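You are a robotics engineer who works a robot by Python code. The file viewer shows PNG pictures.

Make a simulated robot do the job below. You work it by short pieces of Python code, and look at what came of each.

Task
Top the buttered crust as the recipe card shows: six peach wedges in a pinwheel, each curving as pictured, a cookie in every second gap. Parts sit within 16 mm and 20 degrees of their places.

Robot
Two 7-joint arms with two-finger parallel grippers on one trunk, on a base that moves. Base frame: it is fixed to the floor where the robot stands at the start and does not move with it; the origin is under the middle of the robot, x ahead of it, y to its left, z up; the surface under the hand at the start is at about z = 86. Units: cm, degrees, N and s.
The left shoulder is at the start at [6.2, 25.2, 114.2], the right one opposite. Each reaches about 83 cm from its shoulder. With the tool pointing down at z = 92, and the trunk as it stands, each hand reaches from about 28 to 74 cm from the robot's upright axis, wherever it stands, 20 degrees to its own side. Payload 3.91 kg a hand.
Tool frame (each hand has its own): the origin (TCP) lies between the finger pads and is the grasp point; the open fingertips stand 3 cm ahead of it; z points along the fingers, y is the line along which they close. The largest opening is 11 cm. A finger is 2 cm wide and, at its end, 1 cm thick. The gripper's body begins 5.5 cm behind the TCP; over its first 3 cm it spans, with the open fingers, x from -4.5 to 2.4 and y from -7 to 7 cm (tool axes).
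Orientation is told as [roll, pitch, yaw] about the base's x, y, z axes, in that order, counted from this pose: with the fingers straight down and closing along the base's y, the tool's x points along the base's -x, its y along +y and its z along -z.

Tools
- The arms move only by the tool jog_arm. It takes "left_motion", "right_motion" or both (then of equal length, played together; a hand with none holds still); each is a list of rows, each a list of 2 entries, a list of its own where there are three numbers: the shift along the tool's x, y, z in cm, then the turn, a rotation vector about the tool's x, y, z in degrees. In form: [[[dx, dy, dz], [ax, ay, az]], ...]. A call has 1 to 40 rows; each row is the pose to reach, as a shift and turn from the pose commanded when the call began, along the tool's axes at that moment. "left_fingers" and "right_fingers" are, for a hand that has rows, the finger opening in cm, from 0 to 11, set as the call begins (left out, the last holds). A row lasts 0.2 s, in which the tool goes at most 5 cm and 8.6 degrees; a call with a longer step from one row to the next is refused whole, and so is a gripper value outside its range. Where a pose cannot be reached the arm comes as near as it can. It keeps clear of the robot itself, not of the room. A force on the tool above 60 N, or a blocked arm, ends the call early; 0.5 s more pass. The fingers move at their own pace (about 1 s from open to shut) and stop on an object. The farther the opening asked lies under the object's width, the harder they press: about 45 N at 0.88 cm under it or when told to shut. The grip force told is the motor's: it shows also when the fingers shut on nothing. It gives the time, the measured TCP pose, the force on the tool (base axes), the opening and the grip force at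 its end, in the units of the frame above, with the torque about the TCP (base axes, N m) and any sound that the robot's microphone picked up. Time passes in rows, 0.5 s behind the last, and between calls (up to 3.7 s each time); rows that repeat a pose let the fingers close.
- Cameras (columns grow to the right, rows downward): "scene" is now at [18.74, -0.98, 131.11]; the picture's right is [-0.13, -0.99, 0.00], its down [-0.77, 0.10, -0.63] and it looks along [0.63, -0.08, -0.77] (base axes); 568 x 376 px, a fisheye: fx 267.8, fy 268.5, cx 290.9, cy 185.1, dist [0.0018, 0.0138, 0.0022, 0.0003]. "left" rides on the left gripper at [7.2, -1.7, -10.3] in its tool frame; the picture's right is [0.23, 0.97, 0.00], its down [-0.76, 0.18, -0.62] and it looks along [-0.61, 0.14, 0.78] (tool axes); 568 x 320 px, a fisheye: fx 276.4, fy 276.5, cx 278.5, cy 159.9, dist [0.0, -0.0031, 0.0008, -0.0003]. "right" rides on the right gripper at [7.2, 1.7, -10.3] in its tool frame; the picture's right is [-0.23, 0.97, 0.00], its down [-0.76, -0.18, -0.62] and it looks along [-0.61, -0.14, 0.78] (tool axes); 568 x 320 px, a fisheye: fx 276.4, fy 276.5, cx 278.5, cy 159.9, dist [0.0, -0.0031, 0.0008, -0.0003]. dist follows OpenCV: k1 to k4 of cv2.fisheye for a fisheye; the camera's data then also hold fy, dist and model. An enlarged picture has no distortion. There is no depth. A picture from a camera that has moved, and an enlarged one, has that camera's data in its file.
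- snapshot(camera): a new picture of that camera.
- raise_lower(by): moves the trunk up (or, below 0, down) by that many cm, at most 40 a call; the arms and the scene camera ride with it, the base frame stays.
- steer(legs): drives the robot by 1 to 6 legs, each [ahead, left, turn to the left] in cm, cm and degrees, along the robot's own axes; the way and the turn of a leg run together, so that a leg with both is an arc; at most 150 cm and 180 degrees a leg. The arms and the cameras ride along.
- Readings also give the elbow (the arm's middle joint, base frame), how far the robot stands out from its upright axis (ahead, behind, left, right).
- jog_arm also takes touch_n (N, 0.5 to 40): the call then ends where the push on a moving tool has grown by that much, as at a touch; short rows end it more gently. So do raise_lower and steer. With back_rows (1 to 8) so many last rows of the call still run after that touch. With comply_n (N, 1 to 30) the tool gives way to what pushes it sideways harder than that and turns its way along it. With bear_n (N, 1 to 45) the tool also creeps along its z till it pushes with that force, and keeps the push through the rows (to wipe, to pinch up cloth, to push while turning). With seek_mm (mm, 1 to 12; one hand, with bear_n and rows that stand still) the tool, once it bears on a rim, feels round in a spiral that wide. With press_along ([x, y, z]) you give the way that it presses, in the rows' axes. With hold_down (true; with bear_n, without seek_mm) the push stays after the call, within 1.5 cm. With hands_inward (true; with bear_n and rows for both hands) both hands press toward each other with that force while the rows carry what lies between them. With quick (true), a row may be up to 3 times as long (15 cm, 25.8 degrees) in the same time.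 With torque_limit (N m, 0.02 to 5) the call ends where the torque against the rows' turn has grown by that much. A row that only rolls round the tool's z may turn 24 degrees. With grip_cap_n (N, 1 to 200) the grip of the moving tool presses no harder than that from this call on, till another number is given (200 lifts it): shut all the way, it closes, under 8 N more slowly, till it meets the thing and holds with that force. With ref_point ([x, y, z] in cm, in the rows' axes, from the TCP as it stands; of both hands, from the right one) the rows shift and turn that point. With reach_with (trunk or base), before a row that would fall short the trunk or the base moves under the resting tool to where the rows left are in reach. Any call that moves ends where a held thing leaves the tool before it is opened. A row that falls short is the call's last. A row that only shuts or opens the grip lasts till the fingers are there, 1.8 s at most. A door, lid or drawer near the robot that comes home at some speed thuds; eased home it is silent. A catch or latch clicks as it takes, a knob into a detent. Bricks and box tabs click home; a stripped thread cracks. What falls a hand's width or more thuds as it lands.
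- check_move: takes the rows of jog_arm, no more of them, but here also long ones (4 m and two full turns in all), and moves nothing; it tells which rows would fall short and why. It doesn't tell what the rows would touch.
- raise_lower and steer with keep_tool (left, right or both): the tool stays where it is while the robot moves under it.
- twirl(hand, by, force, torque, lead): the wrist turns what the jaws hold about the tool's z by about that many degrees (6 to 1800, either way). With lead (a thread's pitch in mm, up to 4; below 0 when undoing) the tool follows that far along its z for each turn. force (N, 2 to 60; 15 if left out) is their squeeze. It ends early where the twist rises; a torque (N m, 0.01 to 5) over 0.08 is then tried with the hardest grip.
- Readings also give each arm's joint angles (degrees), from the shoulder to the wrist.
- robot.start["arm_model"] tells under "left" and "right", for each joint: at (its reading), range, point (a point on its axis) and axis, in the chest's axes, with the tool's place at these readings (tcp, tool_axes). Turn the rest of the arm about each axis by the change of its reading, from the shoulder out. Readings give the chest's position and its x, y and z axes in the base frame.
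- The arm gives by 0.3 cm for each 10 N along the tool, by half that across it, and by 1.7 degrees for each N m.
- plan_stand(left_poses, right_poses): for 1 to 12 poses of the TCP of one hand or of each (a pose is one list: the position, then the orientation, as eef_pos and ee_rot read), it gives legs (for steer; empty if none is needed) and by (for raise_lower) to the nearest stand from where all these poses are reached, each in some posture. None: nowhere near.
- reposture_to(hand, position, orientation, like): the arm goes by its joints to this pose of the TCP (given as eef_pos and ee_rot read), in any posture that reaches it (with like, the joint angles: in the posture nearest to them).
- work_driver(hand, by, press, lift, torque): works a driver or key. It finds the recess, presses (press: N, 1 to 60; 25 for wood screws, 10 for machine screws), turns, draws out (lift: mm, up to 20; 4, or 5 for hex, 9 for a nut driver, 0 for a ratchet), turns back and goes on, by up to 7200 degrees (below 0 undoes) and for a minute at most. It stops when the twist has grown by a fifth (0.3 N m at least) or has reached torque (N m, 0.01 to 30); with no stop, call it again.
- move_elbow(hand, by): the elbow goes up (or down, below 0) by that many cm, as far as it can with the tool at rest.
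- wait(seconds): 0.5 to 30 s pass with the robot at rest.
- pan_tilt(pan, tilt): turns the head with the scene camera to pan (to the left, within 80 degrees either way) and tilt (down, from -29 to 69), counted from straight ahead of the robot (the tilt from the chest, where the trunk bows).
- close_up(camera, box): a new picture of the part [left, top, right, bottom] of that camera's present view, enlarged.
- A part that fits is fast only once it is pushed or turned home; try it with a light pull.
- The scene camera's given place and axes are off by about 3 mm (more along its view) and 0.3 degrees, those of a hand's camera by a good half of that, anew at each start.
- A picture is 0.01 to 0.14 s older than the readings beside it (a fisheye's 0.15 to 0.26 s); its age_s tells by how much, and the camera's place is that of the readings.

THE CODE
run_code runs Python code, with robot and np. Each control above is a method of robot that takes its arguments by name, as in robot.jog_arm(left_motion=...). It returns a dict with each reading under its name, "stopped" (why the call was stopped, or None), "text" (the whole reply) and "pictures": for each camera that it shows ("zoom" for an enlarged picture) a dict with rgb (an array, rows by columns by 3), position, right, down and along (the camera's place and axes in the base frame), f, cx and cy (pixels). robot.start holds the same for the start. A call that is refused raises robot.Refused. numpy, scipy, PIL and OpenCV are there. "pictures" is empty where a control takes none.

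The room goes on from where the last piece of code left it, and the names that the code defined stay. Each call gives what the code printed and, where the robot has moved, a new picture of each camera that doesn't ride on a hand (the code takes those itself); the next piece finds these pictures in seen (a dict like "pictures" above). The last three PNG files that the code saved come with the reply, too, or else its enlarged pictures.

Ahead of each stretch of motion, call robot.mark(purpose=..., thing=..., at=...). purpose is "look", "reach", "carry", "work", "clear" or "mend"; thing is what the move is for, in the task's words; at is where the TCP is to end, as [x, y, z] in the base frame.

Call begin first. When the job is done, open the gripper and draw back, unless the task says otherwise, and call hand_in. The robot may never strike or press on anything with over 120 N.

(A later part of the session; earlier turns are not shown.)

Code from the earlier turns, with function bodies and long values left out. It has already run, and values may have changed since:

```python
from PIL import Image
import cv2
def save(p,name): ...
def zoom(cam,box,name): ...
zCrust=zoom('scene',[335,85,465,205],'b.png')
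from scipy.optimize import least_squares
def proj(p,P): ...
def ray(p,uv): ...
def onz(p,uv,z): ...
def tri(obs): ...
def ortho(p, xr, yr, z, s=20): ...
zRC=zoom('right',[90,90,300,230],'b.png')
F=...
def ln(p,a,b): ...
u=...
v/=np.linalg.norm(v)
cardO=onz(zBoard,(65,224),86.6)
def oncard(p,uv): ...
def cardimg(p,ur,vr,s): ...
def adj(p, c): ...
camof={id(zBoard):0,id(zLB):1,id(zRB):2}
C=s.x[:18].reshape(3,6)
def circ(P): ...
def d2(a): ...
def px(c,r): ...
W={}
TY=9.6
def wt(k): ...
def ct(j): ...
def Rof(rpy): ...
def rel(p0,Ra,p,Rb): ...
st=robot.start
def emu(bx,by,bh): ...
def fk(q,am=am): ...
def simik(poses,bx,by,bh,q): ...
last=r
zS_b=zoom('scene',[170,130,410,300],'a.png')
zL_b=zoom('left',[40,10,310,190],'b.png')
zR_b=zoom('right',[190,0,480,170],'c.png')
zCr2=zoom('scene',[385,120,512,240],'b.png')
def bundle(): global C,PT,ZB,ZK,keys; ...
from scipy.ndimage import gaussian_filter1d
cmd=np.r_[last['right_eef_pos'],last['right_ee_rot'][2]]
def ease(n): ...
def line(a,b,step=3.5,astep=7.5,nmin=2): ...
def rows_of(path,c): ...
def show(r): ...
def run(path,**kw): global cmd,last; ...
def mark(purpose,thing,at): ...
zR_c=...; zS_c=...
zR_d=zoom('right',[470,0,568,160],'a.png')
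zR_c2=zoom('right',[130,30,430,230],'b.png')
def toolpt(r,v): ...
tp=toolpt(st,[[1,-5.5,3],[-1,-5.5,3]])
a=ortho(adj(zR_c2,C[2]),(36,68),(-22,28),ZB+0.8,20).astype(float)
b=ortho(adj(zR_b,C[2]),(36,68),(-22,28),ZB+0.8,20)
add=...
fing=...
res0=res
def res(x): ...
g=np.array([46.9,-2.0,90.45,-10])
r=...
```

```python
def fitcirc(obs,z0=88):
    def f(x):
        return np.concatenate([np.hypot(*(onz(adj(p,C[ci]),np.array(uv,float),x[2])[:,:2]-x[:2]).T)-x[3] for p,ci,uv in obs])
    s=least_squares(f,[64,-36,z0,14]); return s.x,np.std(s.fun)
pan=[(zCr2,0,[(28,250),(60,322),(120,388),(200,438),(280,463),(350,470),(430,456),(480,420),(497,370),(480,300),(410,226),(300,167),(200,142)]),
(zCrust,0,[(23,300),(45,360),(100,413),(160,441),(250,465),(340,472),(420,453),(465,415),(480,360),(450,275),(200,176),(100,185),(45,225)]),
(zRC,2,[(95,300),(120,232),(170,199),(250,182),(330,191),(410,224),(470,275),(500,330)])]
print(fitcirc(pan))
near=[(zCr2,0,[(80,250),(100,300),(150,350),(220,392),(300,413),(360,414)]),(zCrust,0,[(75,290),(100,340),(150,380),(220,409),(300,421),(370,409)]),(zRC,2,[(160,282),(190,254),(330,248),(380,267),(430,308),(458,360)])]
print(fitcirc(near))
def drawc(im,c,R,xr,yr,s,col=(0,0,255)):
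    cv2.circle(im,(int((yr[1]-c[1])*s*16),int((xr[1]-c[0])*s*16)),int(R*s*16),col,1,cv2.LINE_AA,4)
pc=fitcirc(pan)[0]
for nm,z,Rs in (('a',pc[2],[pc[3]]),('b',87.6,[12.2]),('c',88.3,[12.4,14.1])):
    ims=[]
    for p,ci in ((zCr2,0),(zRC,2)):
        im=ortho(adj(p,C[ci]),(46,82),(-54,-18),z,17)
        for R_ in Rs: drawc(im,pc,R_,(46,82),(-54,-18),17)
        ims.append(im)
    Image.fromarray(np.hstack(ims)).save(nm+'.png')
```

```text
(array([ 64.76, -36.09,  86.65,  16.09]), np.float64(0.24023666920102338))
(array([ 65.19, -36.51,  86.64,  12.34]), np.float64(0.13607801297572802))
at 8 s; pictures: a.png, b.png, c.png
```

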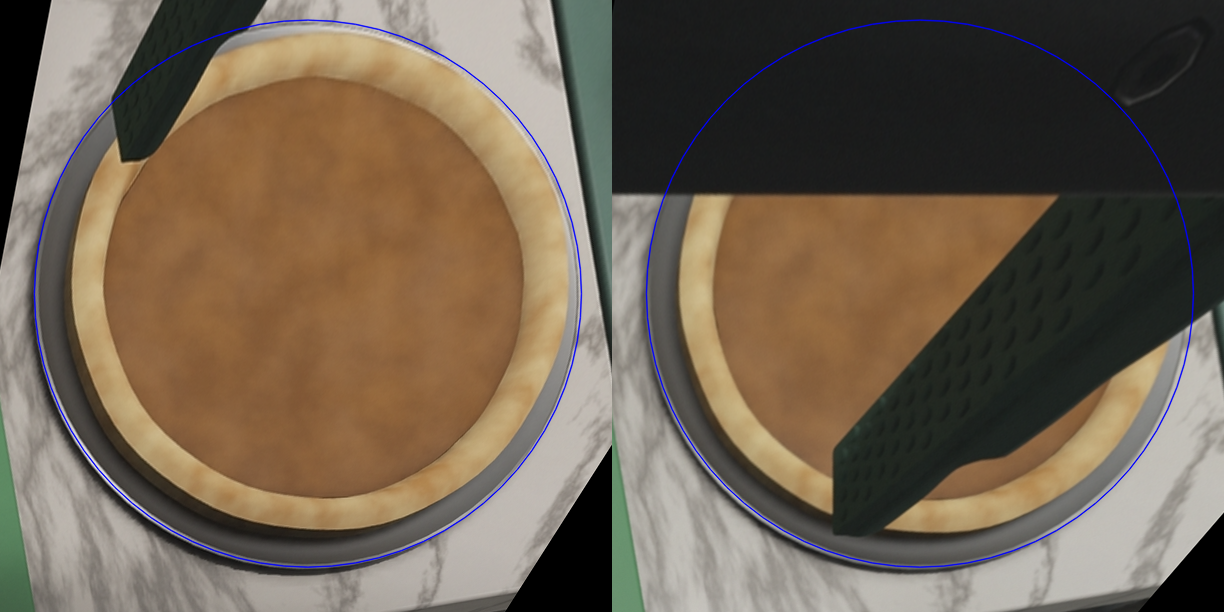

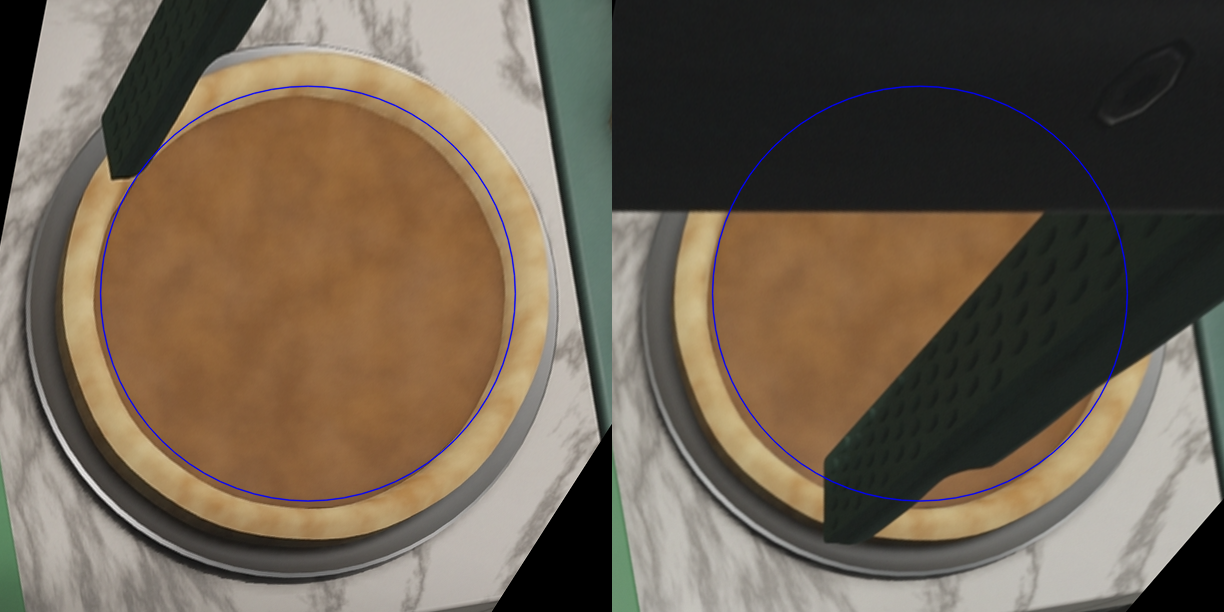

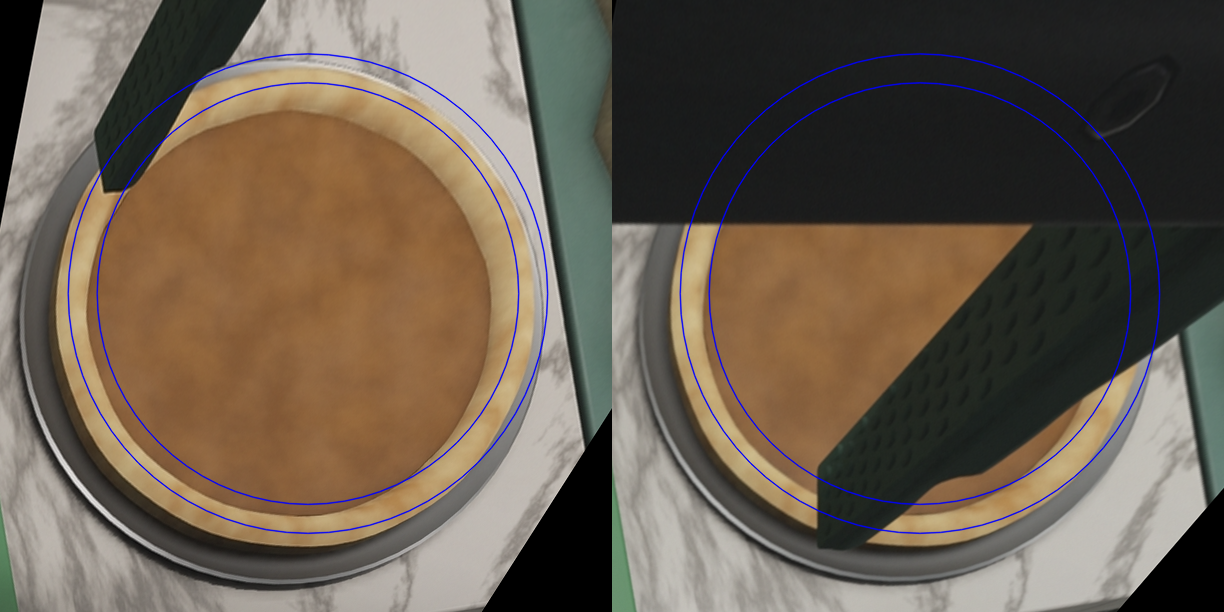

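```python
CC=np.array([64.45,-35.9])
def sm(t): t=np.clip(t,0,1); return t*t*(3-2*t)
def arc(a,b,zc,lead=2,tail=0,step=4.2,astep=8.0):
    a=np.asarray(a,float);b=np.asarray(b,float)
    n=max(5,int(np.ceil(1.38*max(np.linalg.norm((b-a)[:2])/step,abs(b[3]-a[3])/astep))))
    s=np.r_[np.zeros(lead),ease(n),np.ones(tail)]; N=len(s); i=np.arange(1,N+1)
    P=a+s[:,None]*(b-a)
    P[:,2]=a[2]+(zc-a[2])*sm(i/(lead+2))+(b[2]-zc)*sm((i-(N-tail-3))/(tail+3))
    return P
t,n=wt(4); g=np.r_[t,93.5,n+90-360]; print(g)
path=arc(cmd,g,96.5); print(len(path))
mark('carry','first peach wedge',np.r_[t,90.5])
r=run(path)
h2=robot.snapshot(camera='right')['pictures']['right']; save(h2,'a.png')
z_=zoom('right',[180,50,380,230],'b.png')
zR_e=zoom('right',[60,0,520,250],'c.png')
```

```text
[ 57.43 -33.66  93.5  -20.4 ]
13
cmd [ 57.43 -33.66  93.5  -20.4 ]
t 10.8 pos [57.47, -33.62, 93.54] rot [0.1, 0.2, -20.4] F [-0.3, -0.6, 0.7] w 2.52 gf 5.8 q [114.6, 74.6, -91.1, 108.0, -91.2, 87.6, -116.7] elb [33.23, -52.12, 113.69] stop None ["right joints allow a turn about the tool's z of: [280.0, -50.0]"]
at 11 s; pictures: scene, a.png, b.png, c.png
```

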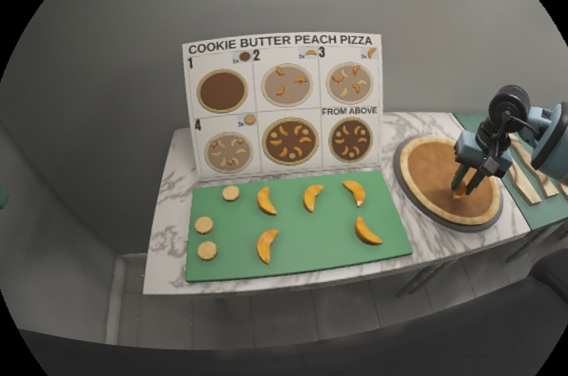

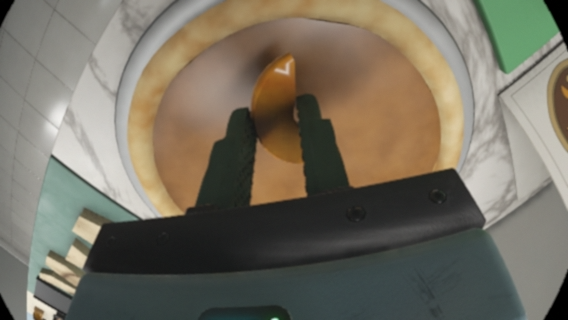

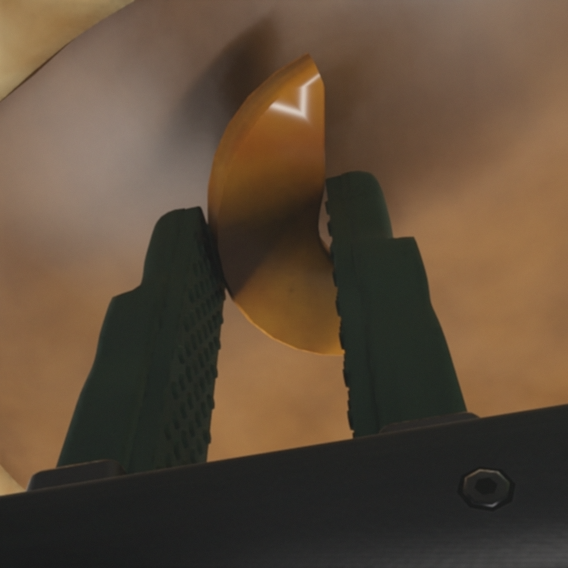

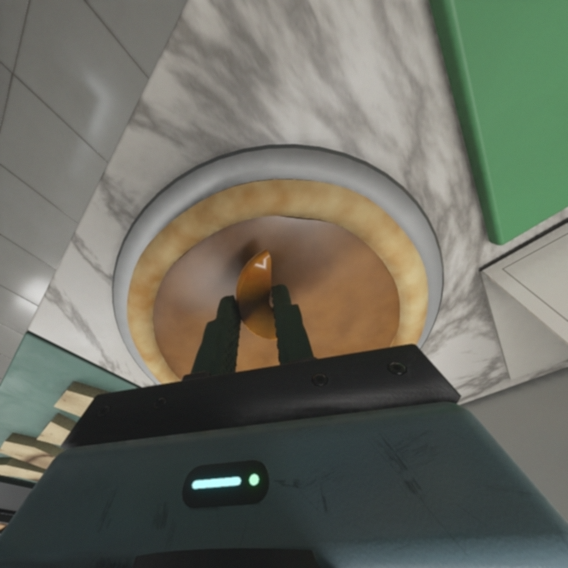

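```python
def edgepts(p,ci,z,angs,r0,r1,chan=1,sign=1):
    q=adj(p,C[ci]); out=[]
    rr=np.arange(r0,r1,0.03)
    for a in angs:
        P=np.c_[CC+rr[:,None]*d2(a),np.full(len(rr),z)]; uv=proj(q,P).astype(np.float32)
        v=cv2.remap(np.asarray(p['rgb']).astype(np.float32),uv[None,:,0],uv[None,:,1],cv2.INTER_LINEAR)[0]
        gq=sign*gaussian_filter1d(v[:,chan],3,order=1); out.append(uv[np.argmax(gq)])
    return out
e_h=edgepts(h2,2,87.3,list(range(50,150,8))+list(range(225,290,8)),11,13.2)
e_s=edgepts(zCr2,0,87.3,range(-125,35,8),11,13.0)
e_s0=edgepts(zCrust,0,87.3,list(range(-125,-75,8))+list(range(-25,50,8)),11,13.0)
print(fitcirc([(h2,2,e_h),(zCr2,0,e_s),(zCrust,0,e_s0)]))
for z in (86.8,87.2,87.6):
    print(z,[circ(onz(adj(p,C[ci]),np.array(e),z)) for p,ci,e in [(h2,2,e_h),(zCr2,0,e_s),(zCrust,0,e_s0)]])
pb=fitcirc([(h2,2,e_h),(zCr2,0,e_s),(zCrust,0,e_s0)])[0]
for nm,z,Rs in (('a',86.6,[16.0]),('b',pb[2],[pb[3]]),('c',pb[2]+0.6,[14.1])):
    ims=[]
    for p,ci in ((zCr2,0),(zR_e,2)):
        im=ortho(adj(p,C[ci]),(46,82),(-54,-18),z,17)
        for R_ in Rs: drawc(im,pb,R_,(46,82),(-54,-18),17)
        ims.append(im)
    Image.fromarray(np.hstack(ims)).save(nm+'.png')
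print('board corner check',onz(adj(zR_e,C[2]),(501,245),ZB),PT['bFR'])
```

```text
(array([ 64.6 , -36.09,  87.08,  12.25]), np.float64(0.19328678245231065))
86.8 [(array([ 64.57, -36.25]), np.float64(12.425183376884412), np.float64(0.2769794640230989)), (array([ 64.95, -36.36]), np.float64(12.289414456938273), np.float64(0.03712549825294784)), (array([ 65.  , -36.26]), np.float64(12.265297816702892), np.float64(0.0494409866465275))]
87.2 [(array([ 64.26, -36.08]), np.float64(12.134264623680368), np.float64(0.2704943669510875)), (array([ 64.58, -36.01]), np.float64(12.176763723183537), np.float64(0.036785187928657107)), (array([ 64.58, -35.94]), np.float64(12.152842365802059), np.float64(0.04898768265591799))]
87.6 [(array([ 63.94, -35.92]), np.float64(11.84334587047673), np.float64(0.26400926987907597)), (array([ 64.21, -35.65]), np.float64(12.06411298942876), np.float64(0.03644487760436449)), (array([ 64.16, -35.62]), np.float64(12.040386914900878), np.float64(0.04853437866530949))]
board corner check [ 65.09 -16.69  87.22] [ 65.08 -16.49  87.22]
at 11 s; pictures: a.png, b.png, c.png
```

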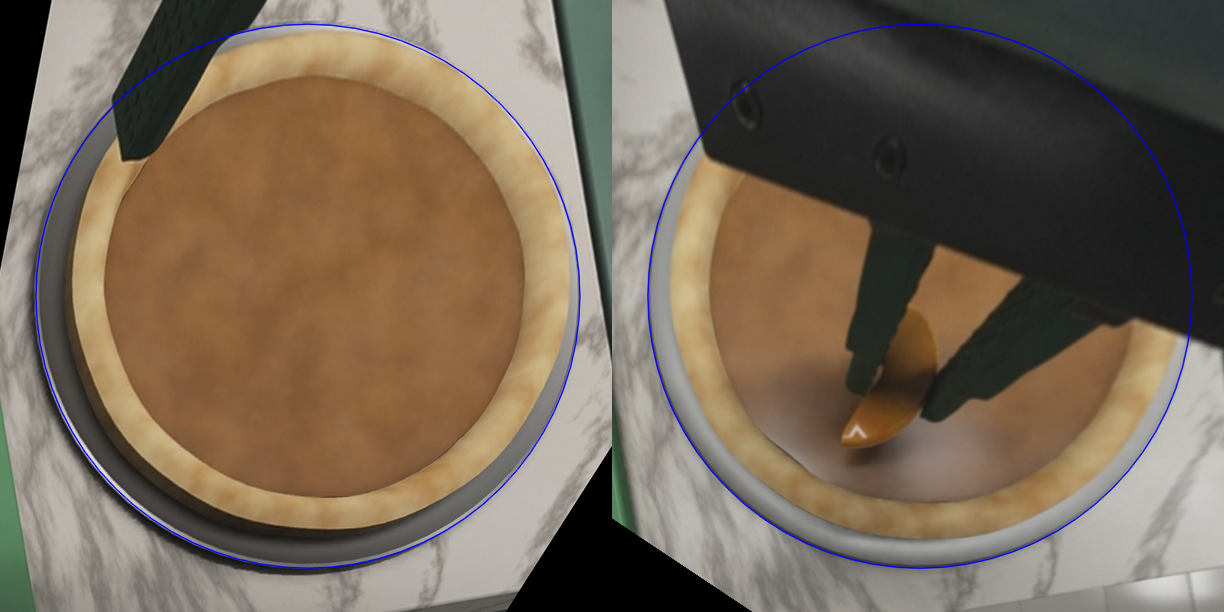

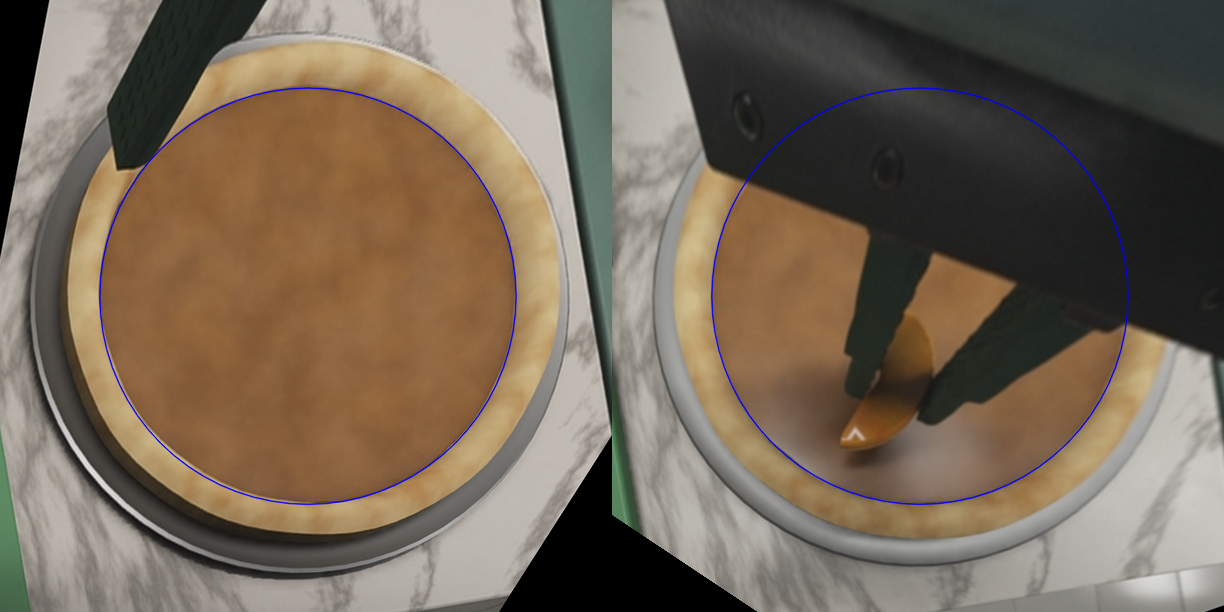

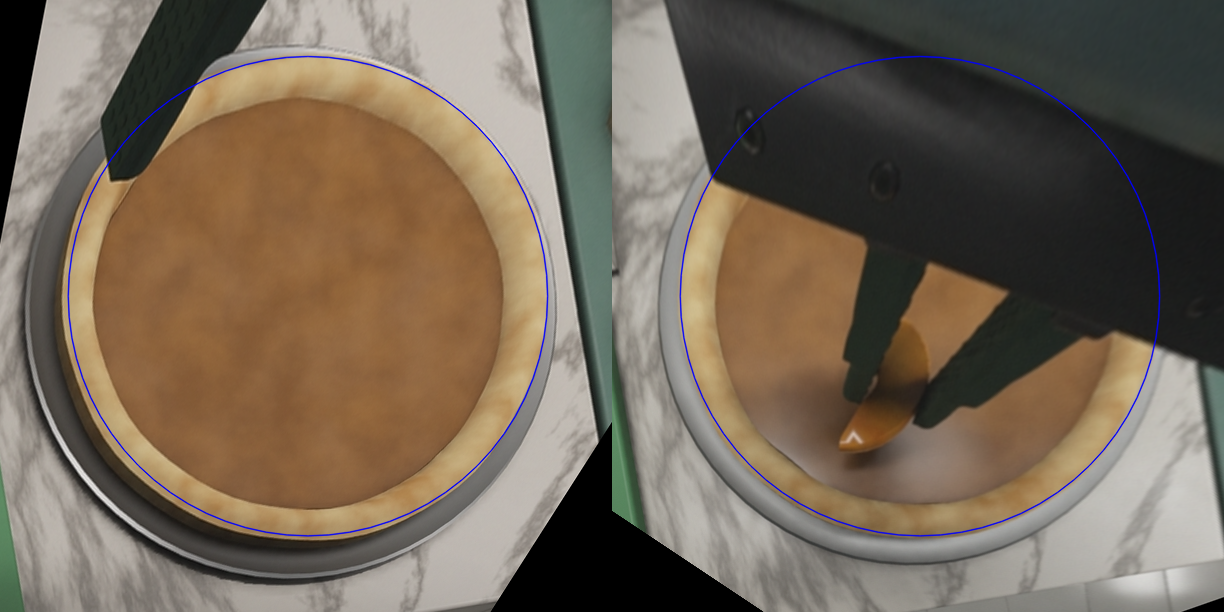

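```python
CC=np.array([64.55,-36.05])
def wt(k): 
    ph=TY-90+60*k; return CC+7.43*d2(ph)+0.35*d2(ph+90),ph+90
t,n=wt(4); g=np.r_[t,90.05,-20.4]
path=np.array([np.r_[t,z,-20.4] for z in (93.0,92.5,92.0,91.5,91.1,90.8,90.6,90.45,90.3,90.17,90.05)])
mark('carry','first peach wedge',np.r_[t,90.3])
r=run(path,touch_n=2); print(r['text'])
z_=zoom('right',[180,50,380,230],'a.png'); z_=zoom('scene',[425,160,490,225],'b.png')
```

```text
cmd [ 57.57 -33.68  90.44 -20.4 ]
t 13.4 pos [57.57, -33.68, 90.44] rot [0.0, 0.1, -20.4] F [-0.7, 1.1, 0.9] w 2.51 gf 6.2 q [111.1, 74.3, -92.2, 107.3, -93.5, 83.6, -116.9] elb [33.28, -52.15, 113.21] stop stopped in row 11 (right hand): the force on the tool changed by as much as was asked; the commanded pose now lies on the row's line, as far along as the tool got ["right joints allow a turn about the tool's z of: [290.0, -50.0]", "stopped in row 11 (right hand): the force on the tool changed by as much as was asked; the commanded pose now lies on the row's line, as far along as the tool got"]
t: 13.4
left_eef_pos: [32.86, 41.39, 117.55]
left_ee_rot: [-0.1, 0.0, 9.6]
left_force: [-0.8, 0.5, -0.3]
left_wrist_torque: [-0.02, -0.02, 0.01]
left_grip_width: 10.99
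left_gripper_force: 0.1
left_joint angles: [158.1, 74.2, -92.5, 121.4, 121.5, -115.1, 54.2]
left_elbow: [11.64, 58.97, 122.02]
right_eef_pos: [57.57, -33.68, 90.44]
right_ee_rot: [0.0, 0.1, -20.4]
right_force: [-0.7, 1.1, 0.9]
right_wrist_torque: [0.0, 0.02, -0.01]
right_grip_width: 2.51
right_gripper_force: 6.2
right_joint angles: [111.1, 74.3, -92.2, 107.3, -93.5, 83.6, -116.9]
right_elbow: [33.28, -52.15, 113.21]
right joints allow a turn about the tool's z of: [290.0, -50.0]
trunk travel left (down, up): [-40.5, 10.9]
robot x, y, heading: [6.11, 0.54, 9.7]
stands out: [50.4, 28.9, 63.2, 63.1]
chest position: [10.39, 1.16, 115.01]
chest axes: [[0.8844, 0.1476, -0.4427], [-0.1646, 0.9864, 0.0], [0.4367, 0.0729, 0.8967]]
head pan, tilt: [-7.4, 50.7]
stopped in row 11 (right hand): the force on the tool changed by as much as was asked; the commanded pose now lies on the row's line, as far along as the tool got
at 13 s; pictures: scene, a.png, b.png
```

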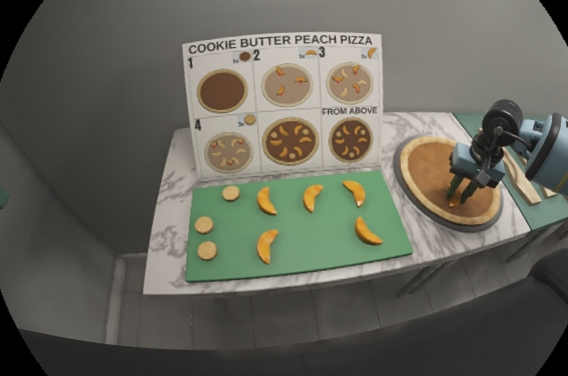

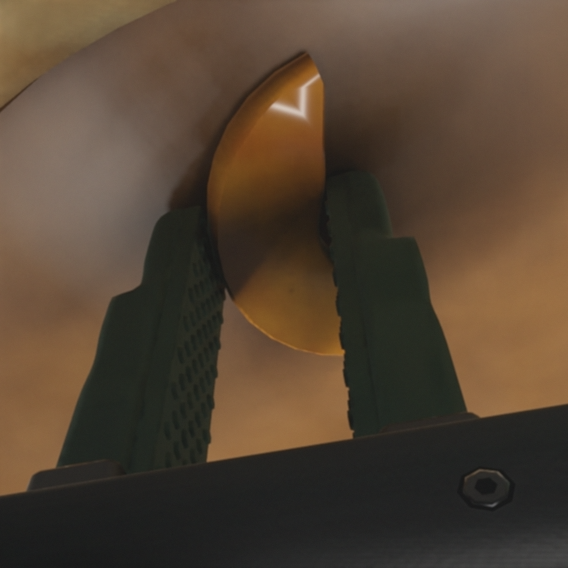

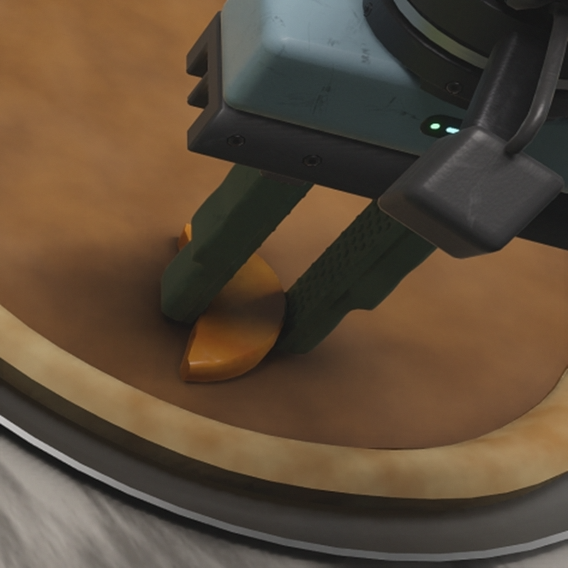

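```python
cmd[:2]=t
for k in W: W[k]=(W[k][0]+[-0.05,0.1],W[k][1])
def release(thing,w=4.4,up=3.6):
    g=cmd+[0,0,up,0]; mark('clear',thing,g)
    path=np.vstack([cmd,cmd,cmd,line(cmd,g,step=1.6)])
    return run(path,right_fingers=w)
def topview(name,z=None,c=None,R=7,s=40,marks=()):
    c=cmd[:2] if c is None else c
    p=robot.close_up(camera='right',box=[170,10,400,210])['pictures']['zoom']
    z=ZB+0.8 if z is None else z
    xr=(c[0]-R,c[0]+R);yr=(c[1]-R,c[1]+R)
    im=ortho(adj(p,C[2]),xr,yr,z,s); im=np.clip(255*(im/255.)**0.7,0,255).astype(np.uint8)
    w=last['right_grip_width']/2
    for sg in (1,-1):
        P=toolpt(last,[[1,sg*w,3],[-1,sg*w,3],[-1,sg*(w+1),3],[1,sg*(w+1),3]])
        cv2.polylines(im,[np.c_[(yr[1]-P[:,1])*s,(xr[1]-P[:,0])*s].astype(np.int32)],True,(0,0,255),1,cv2.LINE_AA)
    cv2.drawMarker(im,(int(R*s),int(R*s)),(255,0,0),cv2.MARKER_CROSS,10)
    Image.fromarray(np.hstack([im,cv2.resize(np.asarray(p['rgb']).astype(np.uint8),im.shape[:2])])).save(name); return p
def approach(xy,yaw,thing,w=None,zc=97):
    g=np.r_[xy,94.0,yaw]; mark('reach',thing,np.r_[xy,90.4])
    path=arc(cmd,g,zc,lead=0); print(len(path),robot.check_move(right_motion=rows_of(path,cmd))['text'])
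    return run(path,**({} if w is None else {'right_fingers':w}))
r=release('first peach wedge')
z_=zoom('right',[170,10,400,210],'a.png')
if not r['stopped']:
    approach(W['B'][0],W['B'][1]-90,'second peach wedge'); topview('b.png')
    zc_=zoom('scene',[385,120,512,240],'c.png')
```

```text
cmd [ 57.46 -33.79  94.04 -20.4 ]
t 15.4 pos [57.47, -33.74, 93.95] rot [0.0, 0.1, -20.4] F [-0.4, 0.2, 1.4] w 4.41 gf 0.1 q [113.9, 74.9, -89.4, 108.1, -91.1, 88.6, -116.9] elb [33.3, -52.09, 113.89] stop None ["right joints allow a turn about the tool's z of: [280.0, -50.0]"]
11 every row is in reach
cmd [ 56.62  -0.37  94.   -20.61]
t 18.2 pos [56.68, -0.28, 93.84] rot [0.0, 0.1, -20.4] F [-0.3, 0.5, 0.0] w 4.41 gf 0.0 q [114.4, 26.4, -89.6, 98.1, -91.7, 89.9, -78.4] elb [48.98, -30.14, 113.11] stop None ["right joints allow a turn about the tool's z of: [250.0, -90.0]"]
at 18 s; pictures: scene, a.png, b.png, c.png
```

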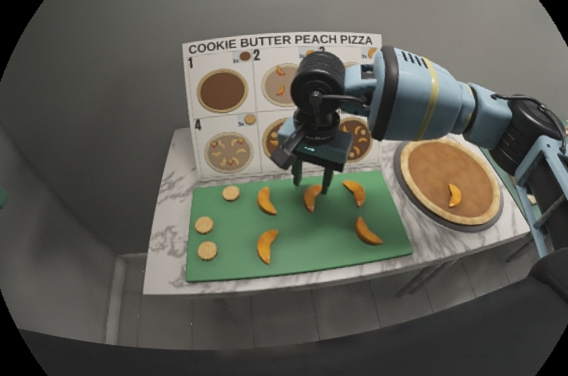

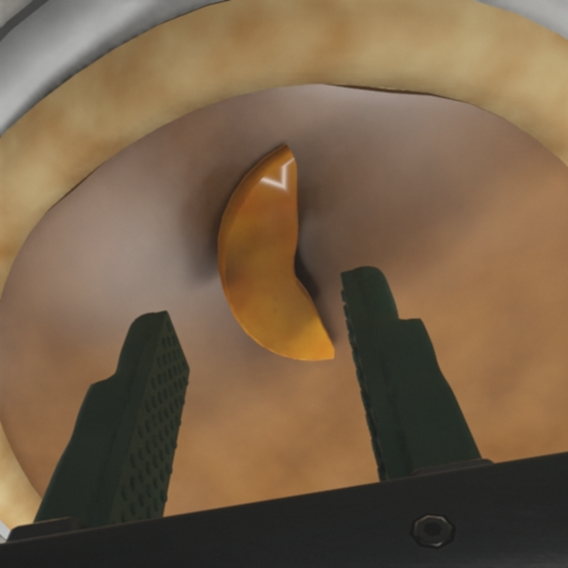

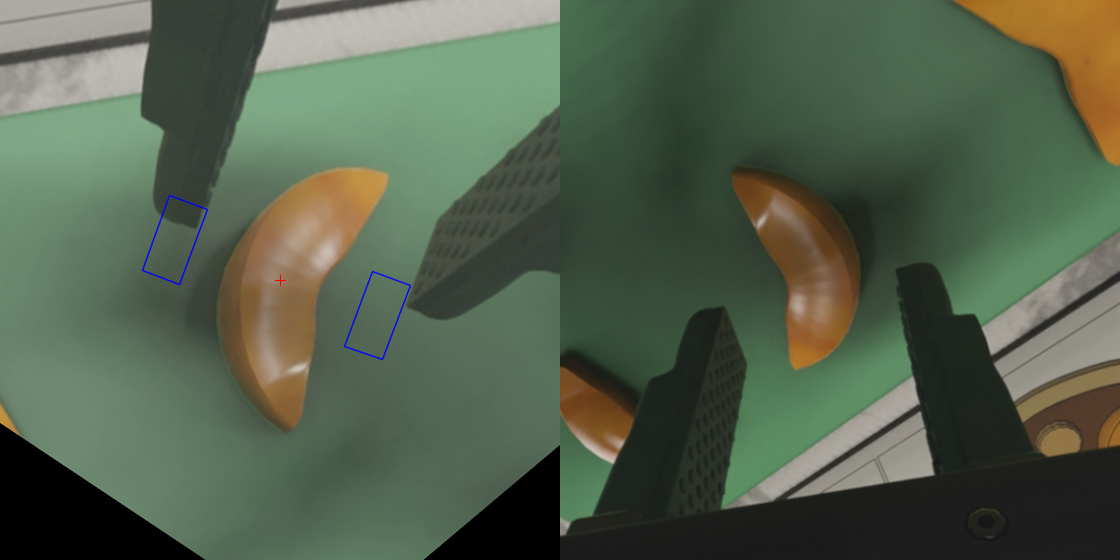

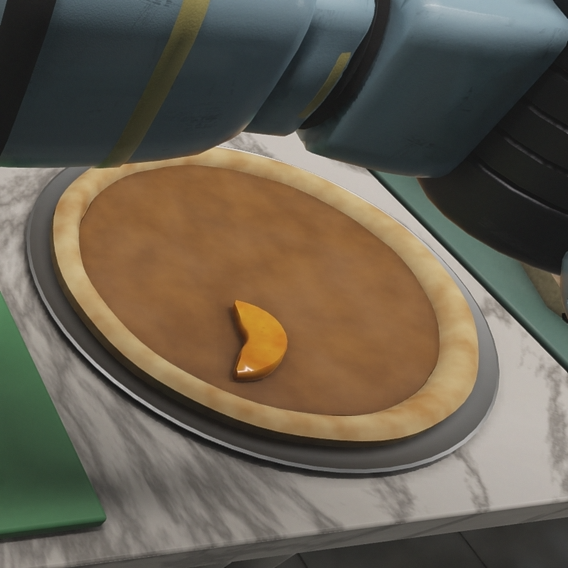

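```python
def grip(xy,yaw,thing,lo=2.25,hi=2.8,z=90.45):
    g=np.r_[xy,z,yaw]; mark('reach',thing,g)
    r=run(line(cmd,g,step=1.5),touch_n=4)
    if r['stopped']: return False
    r=run([cmd.copy()],right_fingers=0,grip_cap_n=8)
    return (not r['stopped']) and lo<r['right_grip_width']<hi
def carry(t,yaw,thing,zh=93.3):
    w0=last['right_grip_width']
    path=arc(cmd,np.r_[t,zh,yaw],96.5); chk=robot.check_move(right_motion=rows_of(path,cmd))['text']; print(len(path),chk)
    if not chk.startswith('every'): return False
    mark('carry',thing,np.r_[t,90.4]); r=run(path)
    return (not r['stopped']) and abs(r['right_grip_width']-w0)<0.15
def setdown(t,yaw,thing):
    mark('carry',thing,np.r_[t,90.4])
    zs=[z for z in (92.8,92.3,91.8,91.35,91.0,90.75,90.55,90.4,90.27,90.15,90.05) if z<cmd[2]]
    r=run(np.array([np.r_[t,z,yaw] for z in zs]),touch_n=2)
    cmd[:2]=t; cmd[3]=yaw
    return cmd[2]<90.7
def wedge_outline(t,n):
    e=d2(n);a=d2(n-90); M=t-1.58*e
    Rr=(3.35**2+2.85**2)/(2*2.85); th=np.arcsin(3.35/Rr)
    P=[M+(2.85-Rr)*e+Rr*(np.sin(s)*a+np.cos(s)*e) for s in np.linspace(-th,th,20)]+[M+0.65*e]
    return np.array(P)
def ct(j):
    ph=TY-90+32+120*j; return CC+9.08*d2(ph),ph
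def overlay(p,ci,name,z=88.0,s=22):
    xr=(47,82);yr=(-53.5,-18.5); im=ortho(adj(p,C[ci]),xr,yr,z,s)
    for k in range(6):
        P=wedge_outline(*wt(k)); cv2.polylines(im,[(16*np.c_[(yr[1]-P[:,1])*s,(xr[1]-P[:,0])*s]).astype(np.int32)],True,(0,0,255),1,cv2.LINE_AA,4)
    for j in range(3): drawc(im,ct(j)[0],1.8,xr,yr,s)
    Image.fromarray(im).save(name)
overlay(zc_,0,'a.png')
th='second peach wedge'
if grip(W['B'][0],cmd[3],th):
    t,n=wt(0)
    if carry(t,n-90,th): print(setdown(t,n-90,th))
z_=zoom('right',[170,10,400,210],'b.png')
```

```text
cmd [ 56.62  -0.37  90.45 -20.61]
t 20.0 pos [56.83, -0.29, 90.4] rot [0.0, 0.1, -20.4] F [0.0, -0.5, -0.1] w 4.41 gf 0.0 q [111.2, 26.3, -91.4, 97.5, -95.1, 87.0, -78.7] elb [49.12, -29.79, 111.38] stop None ["right joints allow a turn about the tool's z of: [250.0, -90.0]"]
cmd [ 56.62  -0.37  90.45 -20.61]
t 21.5 pos [56.82, -0.29, 90.39] rot [0.0, 0.1, -20.4] F [0.9, 0.0, -0.1] w 2.48 gf 8.5 q [111.2, 26.3, -91.4, 97.5, -95.1, 87.0, -78.7] elb [49.12, -29.79, 111.38] stop None ['left_mean force: [0.07, -0.09, -0.02]', 'right_mean force: [-0.3, 0.17, 0.07]', "right joints allow a turn about the tool's z of: [250.0, -90.0]"]
17 every row is in reach
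cmd [ 66.13 -43.32  93.3  -80.4 ]
t 25.5 pos [66.23, -43.22, 93.45] rot [0.2, -0.2, -80.4] F [-0.6, -0.6, 0.5] w 2.49 gf 8.2 q [112.7, 68.2, -88.4, 77.4, -91.1, 88.0, -80.9] elb [35.85, -50.4, 113.44] stop None ["right joints allow a turn about the tool's z of: [250.0, -90.0]"]
cmd [ 66.28 -43.13  90.32 -80.4 ]
t 28.3 pos [66.28, -43.13, 90.32] rot [0.0, -0.1, -80.4] F [-0.9, -0.4, -0.4] w 2.49 gf 7.7 q [109.4, 67.7, -88.9, 76.8, -91.6, 84.1, -81.1] elb [36.36, -50.05, 112.33] stop stopped in row 11 (right hand): the force on the tool changed by as much as was asked; the commanded pose now lies on the row's line, as far along as the tool got ["right joints allow a turn about the tool's z of: [250.0, -90.0]", "stopped in row 11 (right hand): the force on the tool changed by as much as was asked; the commanded pose now lies on the row's line, as far along as the tool got"]
True
at 28 s; pictures: scene, a.png, b.png
```

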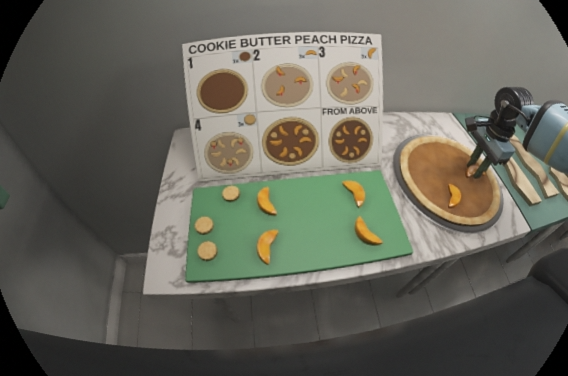

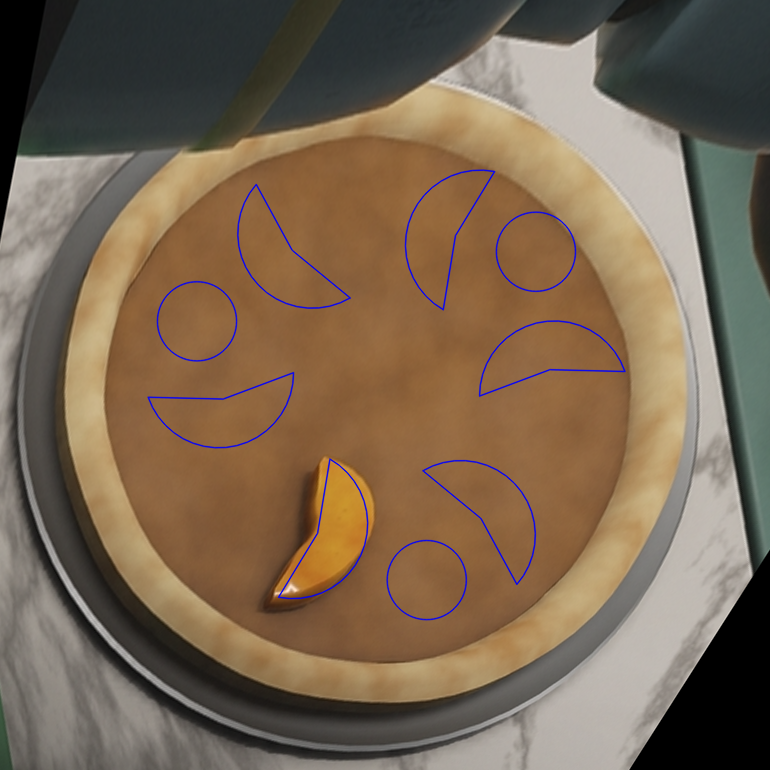

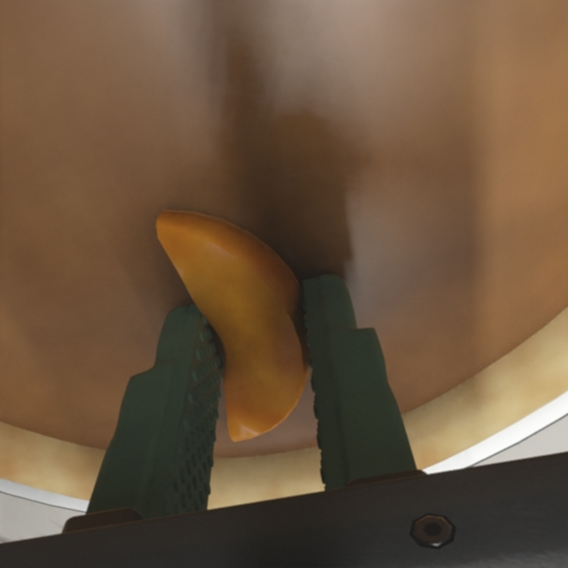

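```python
cardPts=np.array([cardO+a*u+b*v for a in np.linspace(0,42.3,43) for b in np.linspace(0,30.5,31)])
def cardclear(path):
    boxes=[((-4.5,-7,-9),(2.4,7,-5.5)),((-5.5,-7,-25),(5,7,-9)),((4,-2,-16),(11,5.5,-8)),((-1,-4,-5.5),(1,4,3))]
    m=1e9
    for q in path:
        L=(cardPts-q[:3])@Rof([0,0,q[3]])
        for lo,hi in boxes: m=min(m,np.linalg.norm(L-np.clip(L,lo,hi),axis=1).min())
    return round(m,1)
yA=W['A'][1]-270; t2,n2=wt(2)
print(cardclear(arc(cmd+[0,0,3.6,0],np.r_[W['A'][0],94,yA],97,lead=0)),cardclear([np.r_[W['A'][0],90.4,yA]]),cardclear(arc(np.r_[W['A'][0],90.4,yA],np.r_[t2,93.3,n2-270],96.5)),cardclear([np.r_[t2,90.3,n2-270]]))
r=release('second peach wedge')
if not r['stopped']:
    approach(W['A'][0],yA,'third peach wedge'); topview('a.png')
    overlay(robot.close_up(camera='scene',box=[385,120,512,240])['pictures']['zoom'],0,'b.png')
```

```text
5.1 3.3 0.6 6.6
cmd [ 66.13 -43.32  93.92 -80.4 ]
t 30.3 pos [66.2, -43.34, 93.91] rot [0.3, -0.3, -80.4] F [0.3, -0.4, 0.6] w 4.41 gf 0.0 q [112.5, 68.2, -87.0, 77.5, -91.5, 89.0, -81.0] elb [35.88, -50.3, 113.41] stop None ["right joints allow a turn about the tool's z of: [250.0, -90.0]"]
18 every row is in reach
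cmd [  54.75    8.66   94.   -160.37]
t 34.4 pos [54.94, 8.91, 93.99] rot [0.0, -0.2, -160.4] F [0.2, -0.2, -0.1] w 4.41 gf 0.0 q [113.8, 11.7, -88.8, 87.9, -92.3, 90.6, 66.0] elb [49.72, -21.69, 112.84] stop None ["right joints allow a turn about the tool's z of: [100.0, -230.0]"]
at 34 s; pictures: scene, a.png, b.png
```

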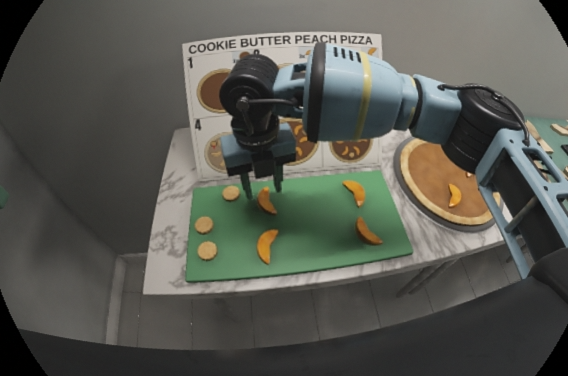

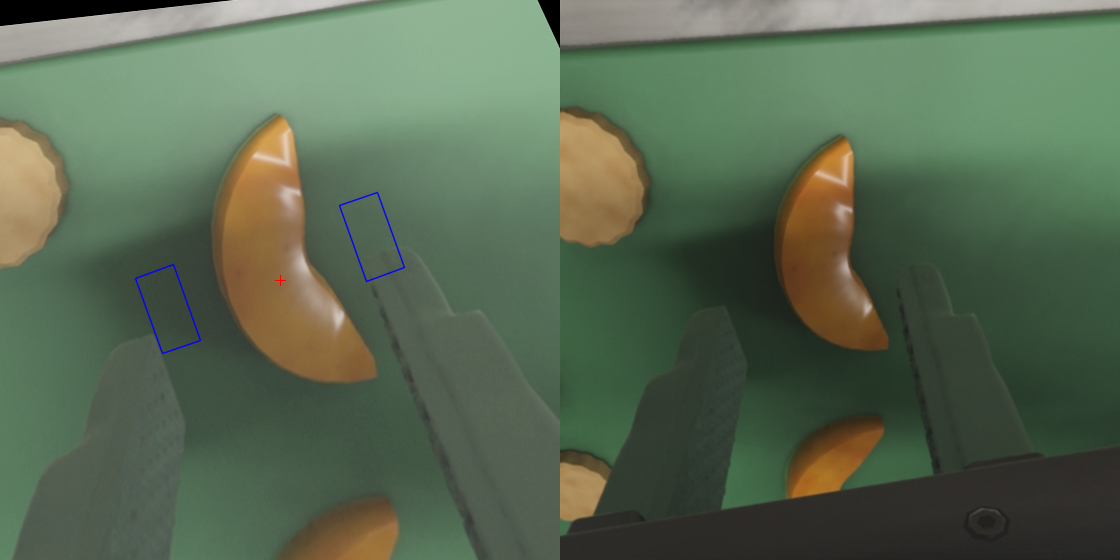

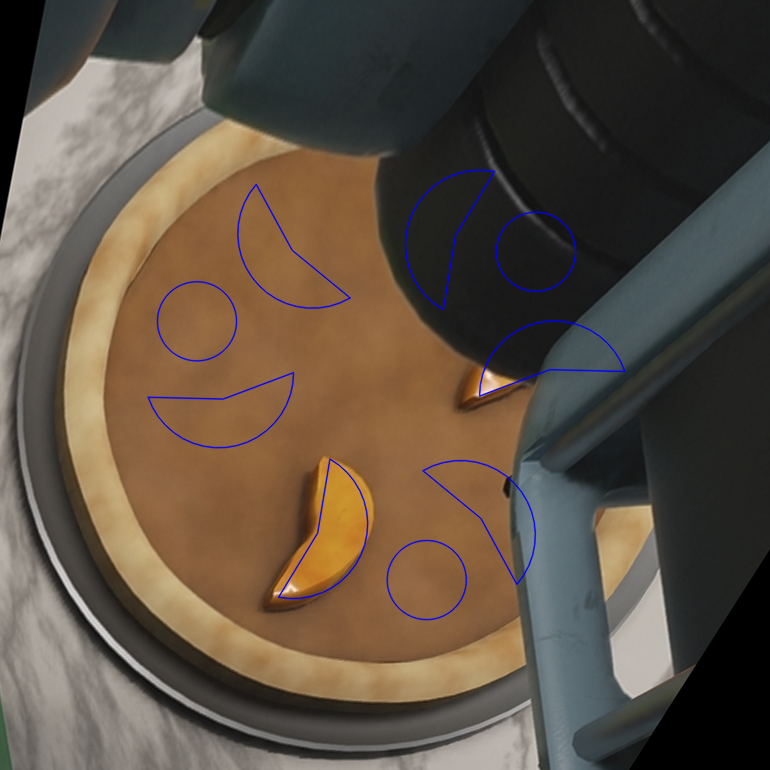

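```python
def arc(a,b,zc,lead=2,tail=0,step=4.2,astep=8.0,via=None):
    a=np.asarray(a,float);b=np.asarray(b,float)
    c=(a[:2]+b[:2])/2 if via is None else np.asarray(via,float)
    tt=np.linspace(0,1,200)[:,None]; B=(1-tt)**2*a[:2]+2*tt*(1-tt)*c+tt**2*b[:2]
    L=np.r_[0,np.cumsum(np.linalg.norm(np.diff(B,axis=0),axis=1))]
    n=max(5,int(np.ceil(1.38*max(L[-1]/step,abs(b[3]-a[3])/astep))))
    s=np.r_[np.zeros(lead),ease(n),np.ones(tail)]; N=len(s); i=np.arange(1,N+1)
    P=a+s[:,None]*(b-a)
    for k in (0,1): P[:,k]=np.interp(s*L[-1],L,B[:,k])
    P[:,2]=a[2]+(zc-a[2])*sm(i/(lead+2))+(b[2]-zc)*sm((i-(N-tail-3))/(tail+3))
    return P
def safearc(a,b,zc,lead):
    a=np.asarray(a,float);b=np.asarray(b,float)
    need=min(4.5,cardclear([a+[0,0,1,0]]),cardclear([b]))-0.11
    for bow in range(0,20,2):
        p=arc(a,b,zc,lead,via=(a[:2]+b[:2])/2-bow*d2(TY+15))
        if cardclear(p)>=need: break
    print('bow',bow,'card clearance',cardclear(p),'rows',len(p)); return p
def carry(t,yaw,thing,zh=93.3):
    w0=last['right_grip_width']
    path=safearc(cmd,np.r_[t,zh,yaw],96.5,2); chk=robot.check_move(right_motion=rows_of(path,cmd))['text']; print(chk)
    if not chk.startswith('every'): return False
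    mark('carry',thing,np.r_[t,90.4]); r=run(path)
    return (not r['stopped']) and abs(r['right_grip_width']-w0)<0.15
def approach(xy,yaw,thing,w=None,zc=97):
    path=safearc(cmd,np.r_[xy,94.0,yaw],zc,0); chk=robot.check_move(right_motion=rows_of(path,cmd))['text']; print(chk)
    if not chk.startswith('every'): return False
    mark('reach',thing,np.r_[xy,90.4])
    return not run(path,**({} if w is None else {'right_fingers':w}))['stopped']
th='third peach wedge'
if grip(W['A'][0]+[0.05,-0.05],cmd[3],th):
    t,n=wt(2)
    if carry(t,n-270,th): print(setdown(t,n-270,th))
z_=zoom('right',[170,10,400,210],'b.png')
```

```text
cmd [  54.8     8.61   90.45 -160.37]
t 36.3 pos [54.82, 8.67, 90.41] rot [0.0, -0.2, -160.3] F [0.1, -0.1, -0.2] w 4.41 gf 0.0 q [110.7, 11.7, -90.8, 87.5, -95.2, 87.7, 65.7] elb [49.47, -21.65, 110.9] stop None ["right joints allow a turn about the tool's z of: [110.0, -230.0]"]
cmd [  54.8     8.61   90.45 -160.37]
t 38.1 pos [55.04, 8.68, 90.29] rot [0.0, -0.2, -160.3] F [0.2, -0.7, -0.3] w 2.48 gf 11.1 q [110.6, 11.8, -90.8, 87.4, -95.3, 87.7, 65.6] elb [49.23, -21.72, 110.77] stop None ['left_mean force: [0.3, -0.03, 0.14]', 'right_mean force: [0.03, -0.29, 0.16]', "right joints allow a turn about the tool's z of: [110.0, -230.0]"]
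bow 10 card clearance 3.7 rows 17
every row is in reach
cmd [  70.05  -31.04   93.3  -140.4 ]
t 41.9 pos [70.03, -30.87, 93.09] rot [0.0, -0.2, -140.6] F [-0.4, 0.1, -0.4] w 2.48 gf 10.6 q [111.9, 53.2, -86.6, 75.0, -92.5, 89.4, -8.1] elb [42.38, -44.1, 112.65] stop None ["right joints allow a turn about the tool's z of: [180.0, -160.0]"]
cmd [  70.06  -30.96   90.21 -140.7 ]
t 44.5 pos [70.06, -30.96, 90.21] rot [0.1, -0.2, -140.7] F [-0.2, -1.1, -0.5] w 2.48 gf 10.2 q [109.0, 53.0, -87.0, 74.5, -93.6, 86.2, -8.3] elb [42.39, -44.27, 111.68] stop stopped in row 11 (right hand): the force on the tool changed by as much as was asked; the commanded pose now lies on the row's line, as far along as the tool got ["right joints allow a turn about the tool's z of: [180.0, -160.0]", "stopped in row 11 (right hand): the force on the tool changed by as much as was asked; the commanded pose now lies on the row's line, as far along as the tool got"]
True
at 45 s; pictures: scene, b.png
```

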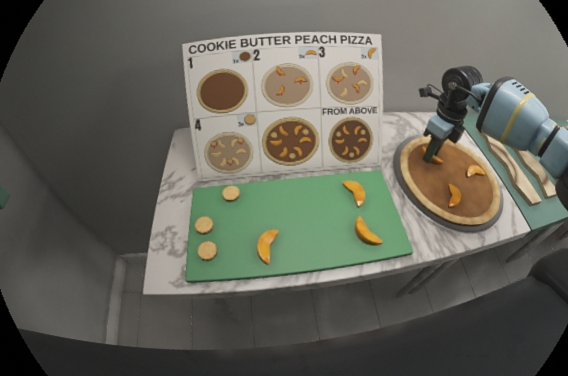

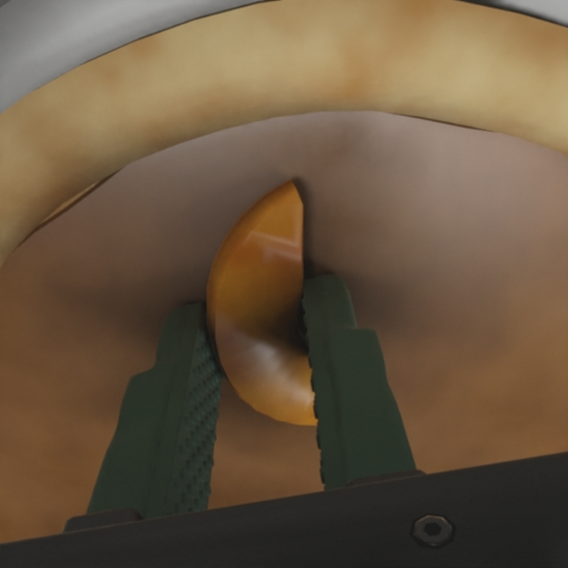

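```python
cmd[2]=90.3
r=release('third peach wedge')
if not r['stopped']:
    overlay(robot.close_up(camera='right',box=[100,0,470,230])['pictures']['zoom'],2,'c.png')
    approach(W['C'][0],W['C'][1]-90,'fourth peach wedge'); topview('a.png')
    overlay(robot.close_up(camera='scene',box=[385,120,512,240])['pictures']['zoom'],0,'b.png')
```

```text
cmd [  70.05  -31.04   93.9  -140.4 ]
t 46.5 pos [70.14, -30.84, 93.93] rot [0.1, -0.1, -140.7] F [-0.2, -1.1, 0.4] w 4.4 gf 0.0 q [112.2, 53.3, -85.7, 75.1, -92.7, 90.5, -8.2] elb [42.03, -44.26, 112.56] stop None ["right joints allow a turn about the tool's z of: [180.0, -160.0]"]
bow 4 card clearance 3.9 rows 9
every row is in reach
cmd [  58.19   -9.82   94.   -154.41]
t 48.8 pos [58.23, -9.52, 93.94] rot [0.1, -0.1, -154.5] F [0.1, 0.9, -0.1] w 4.4 gf 0.2 q [111.7, 40.6, -85.9, 104.1, -93.2, 92.0, 47.3] elb [46.36, -37.92, 112.07] stop None ["right joints allow a turn about the tool's z of: [120.0, -210.0]"]
at 49 s; pictures: scene, c.png, a.png, b.png
```

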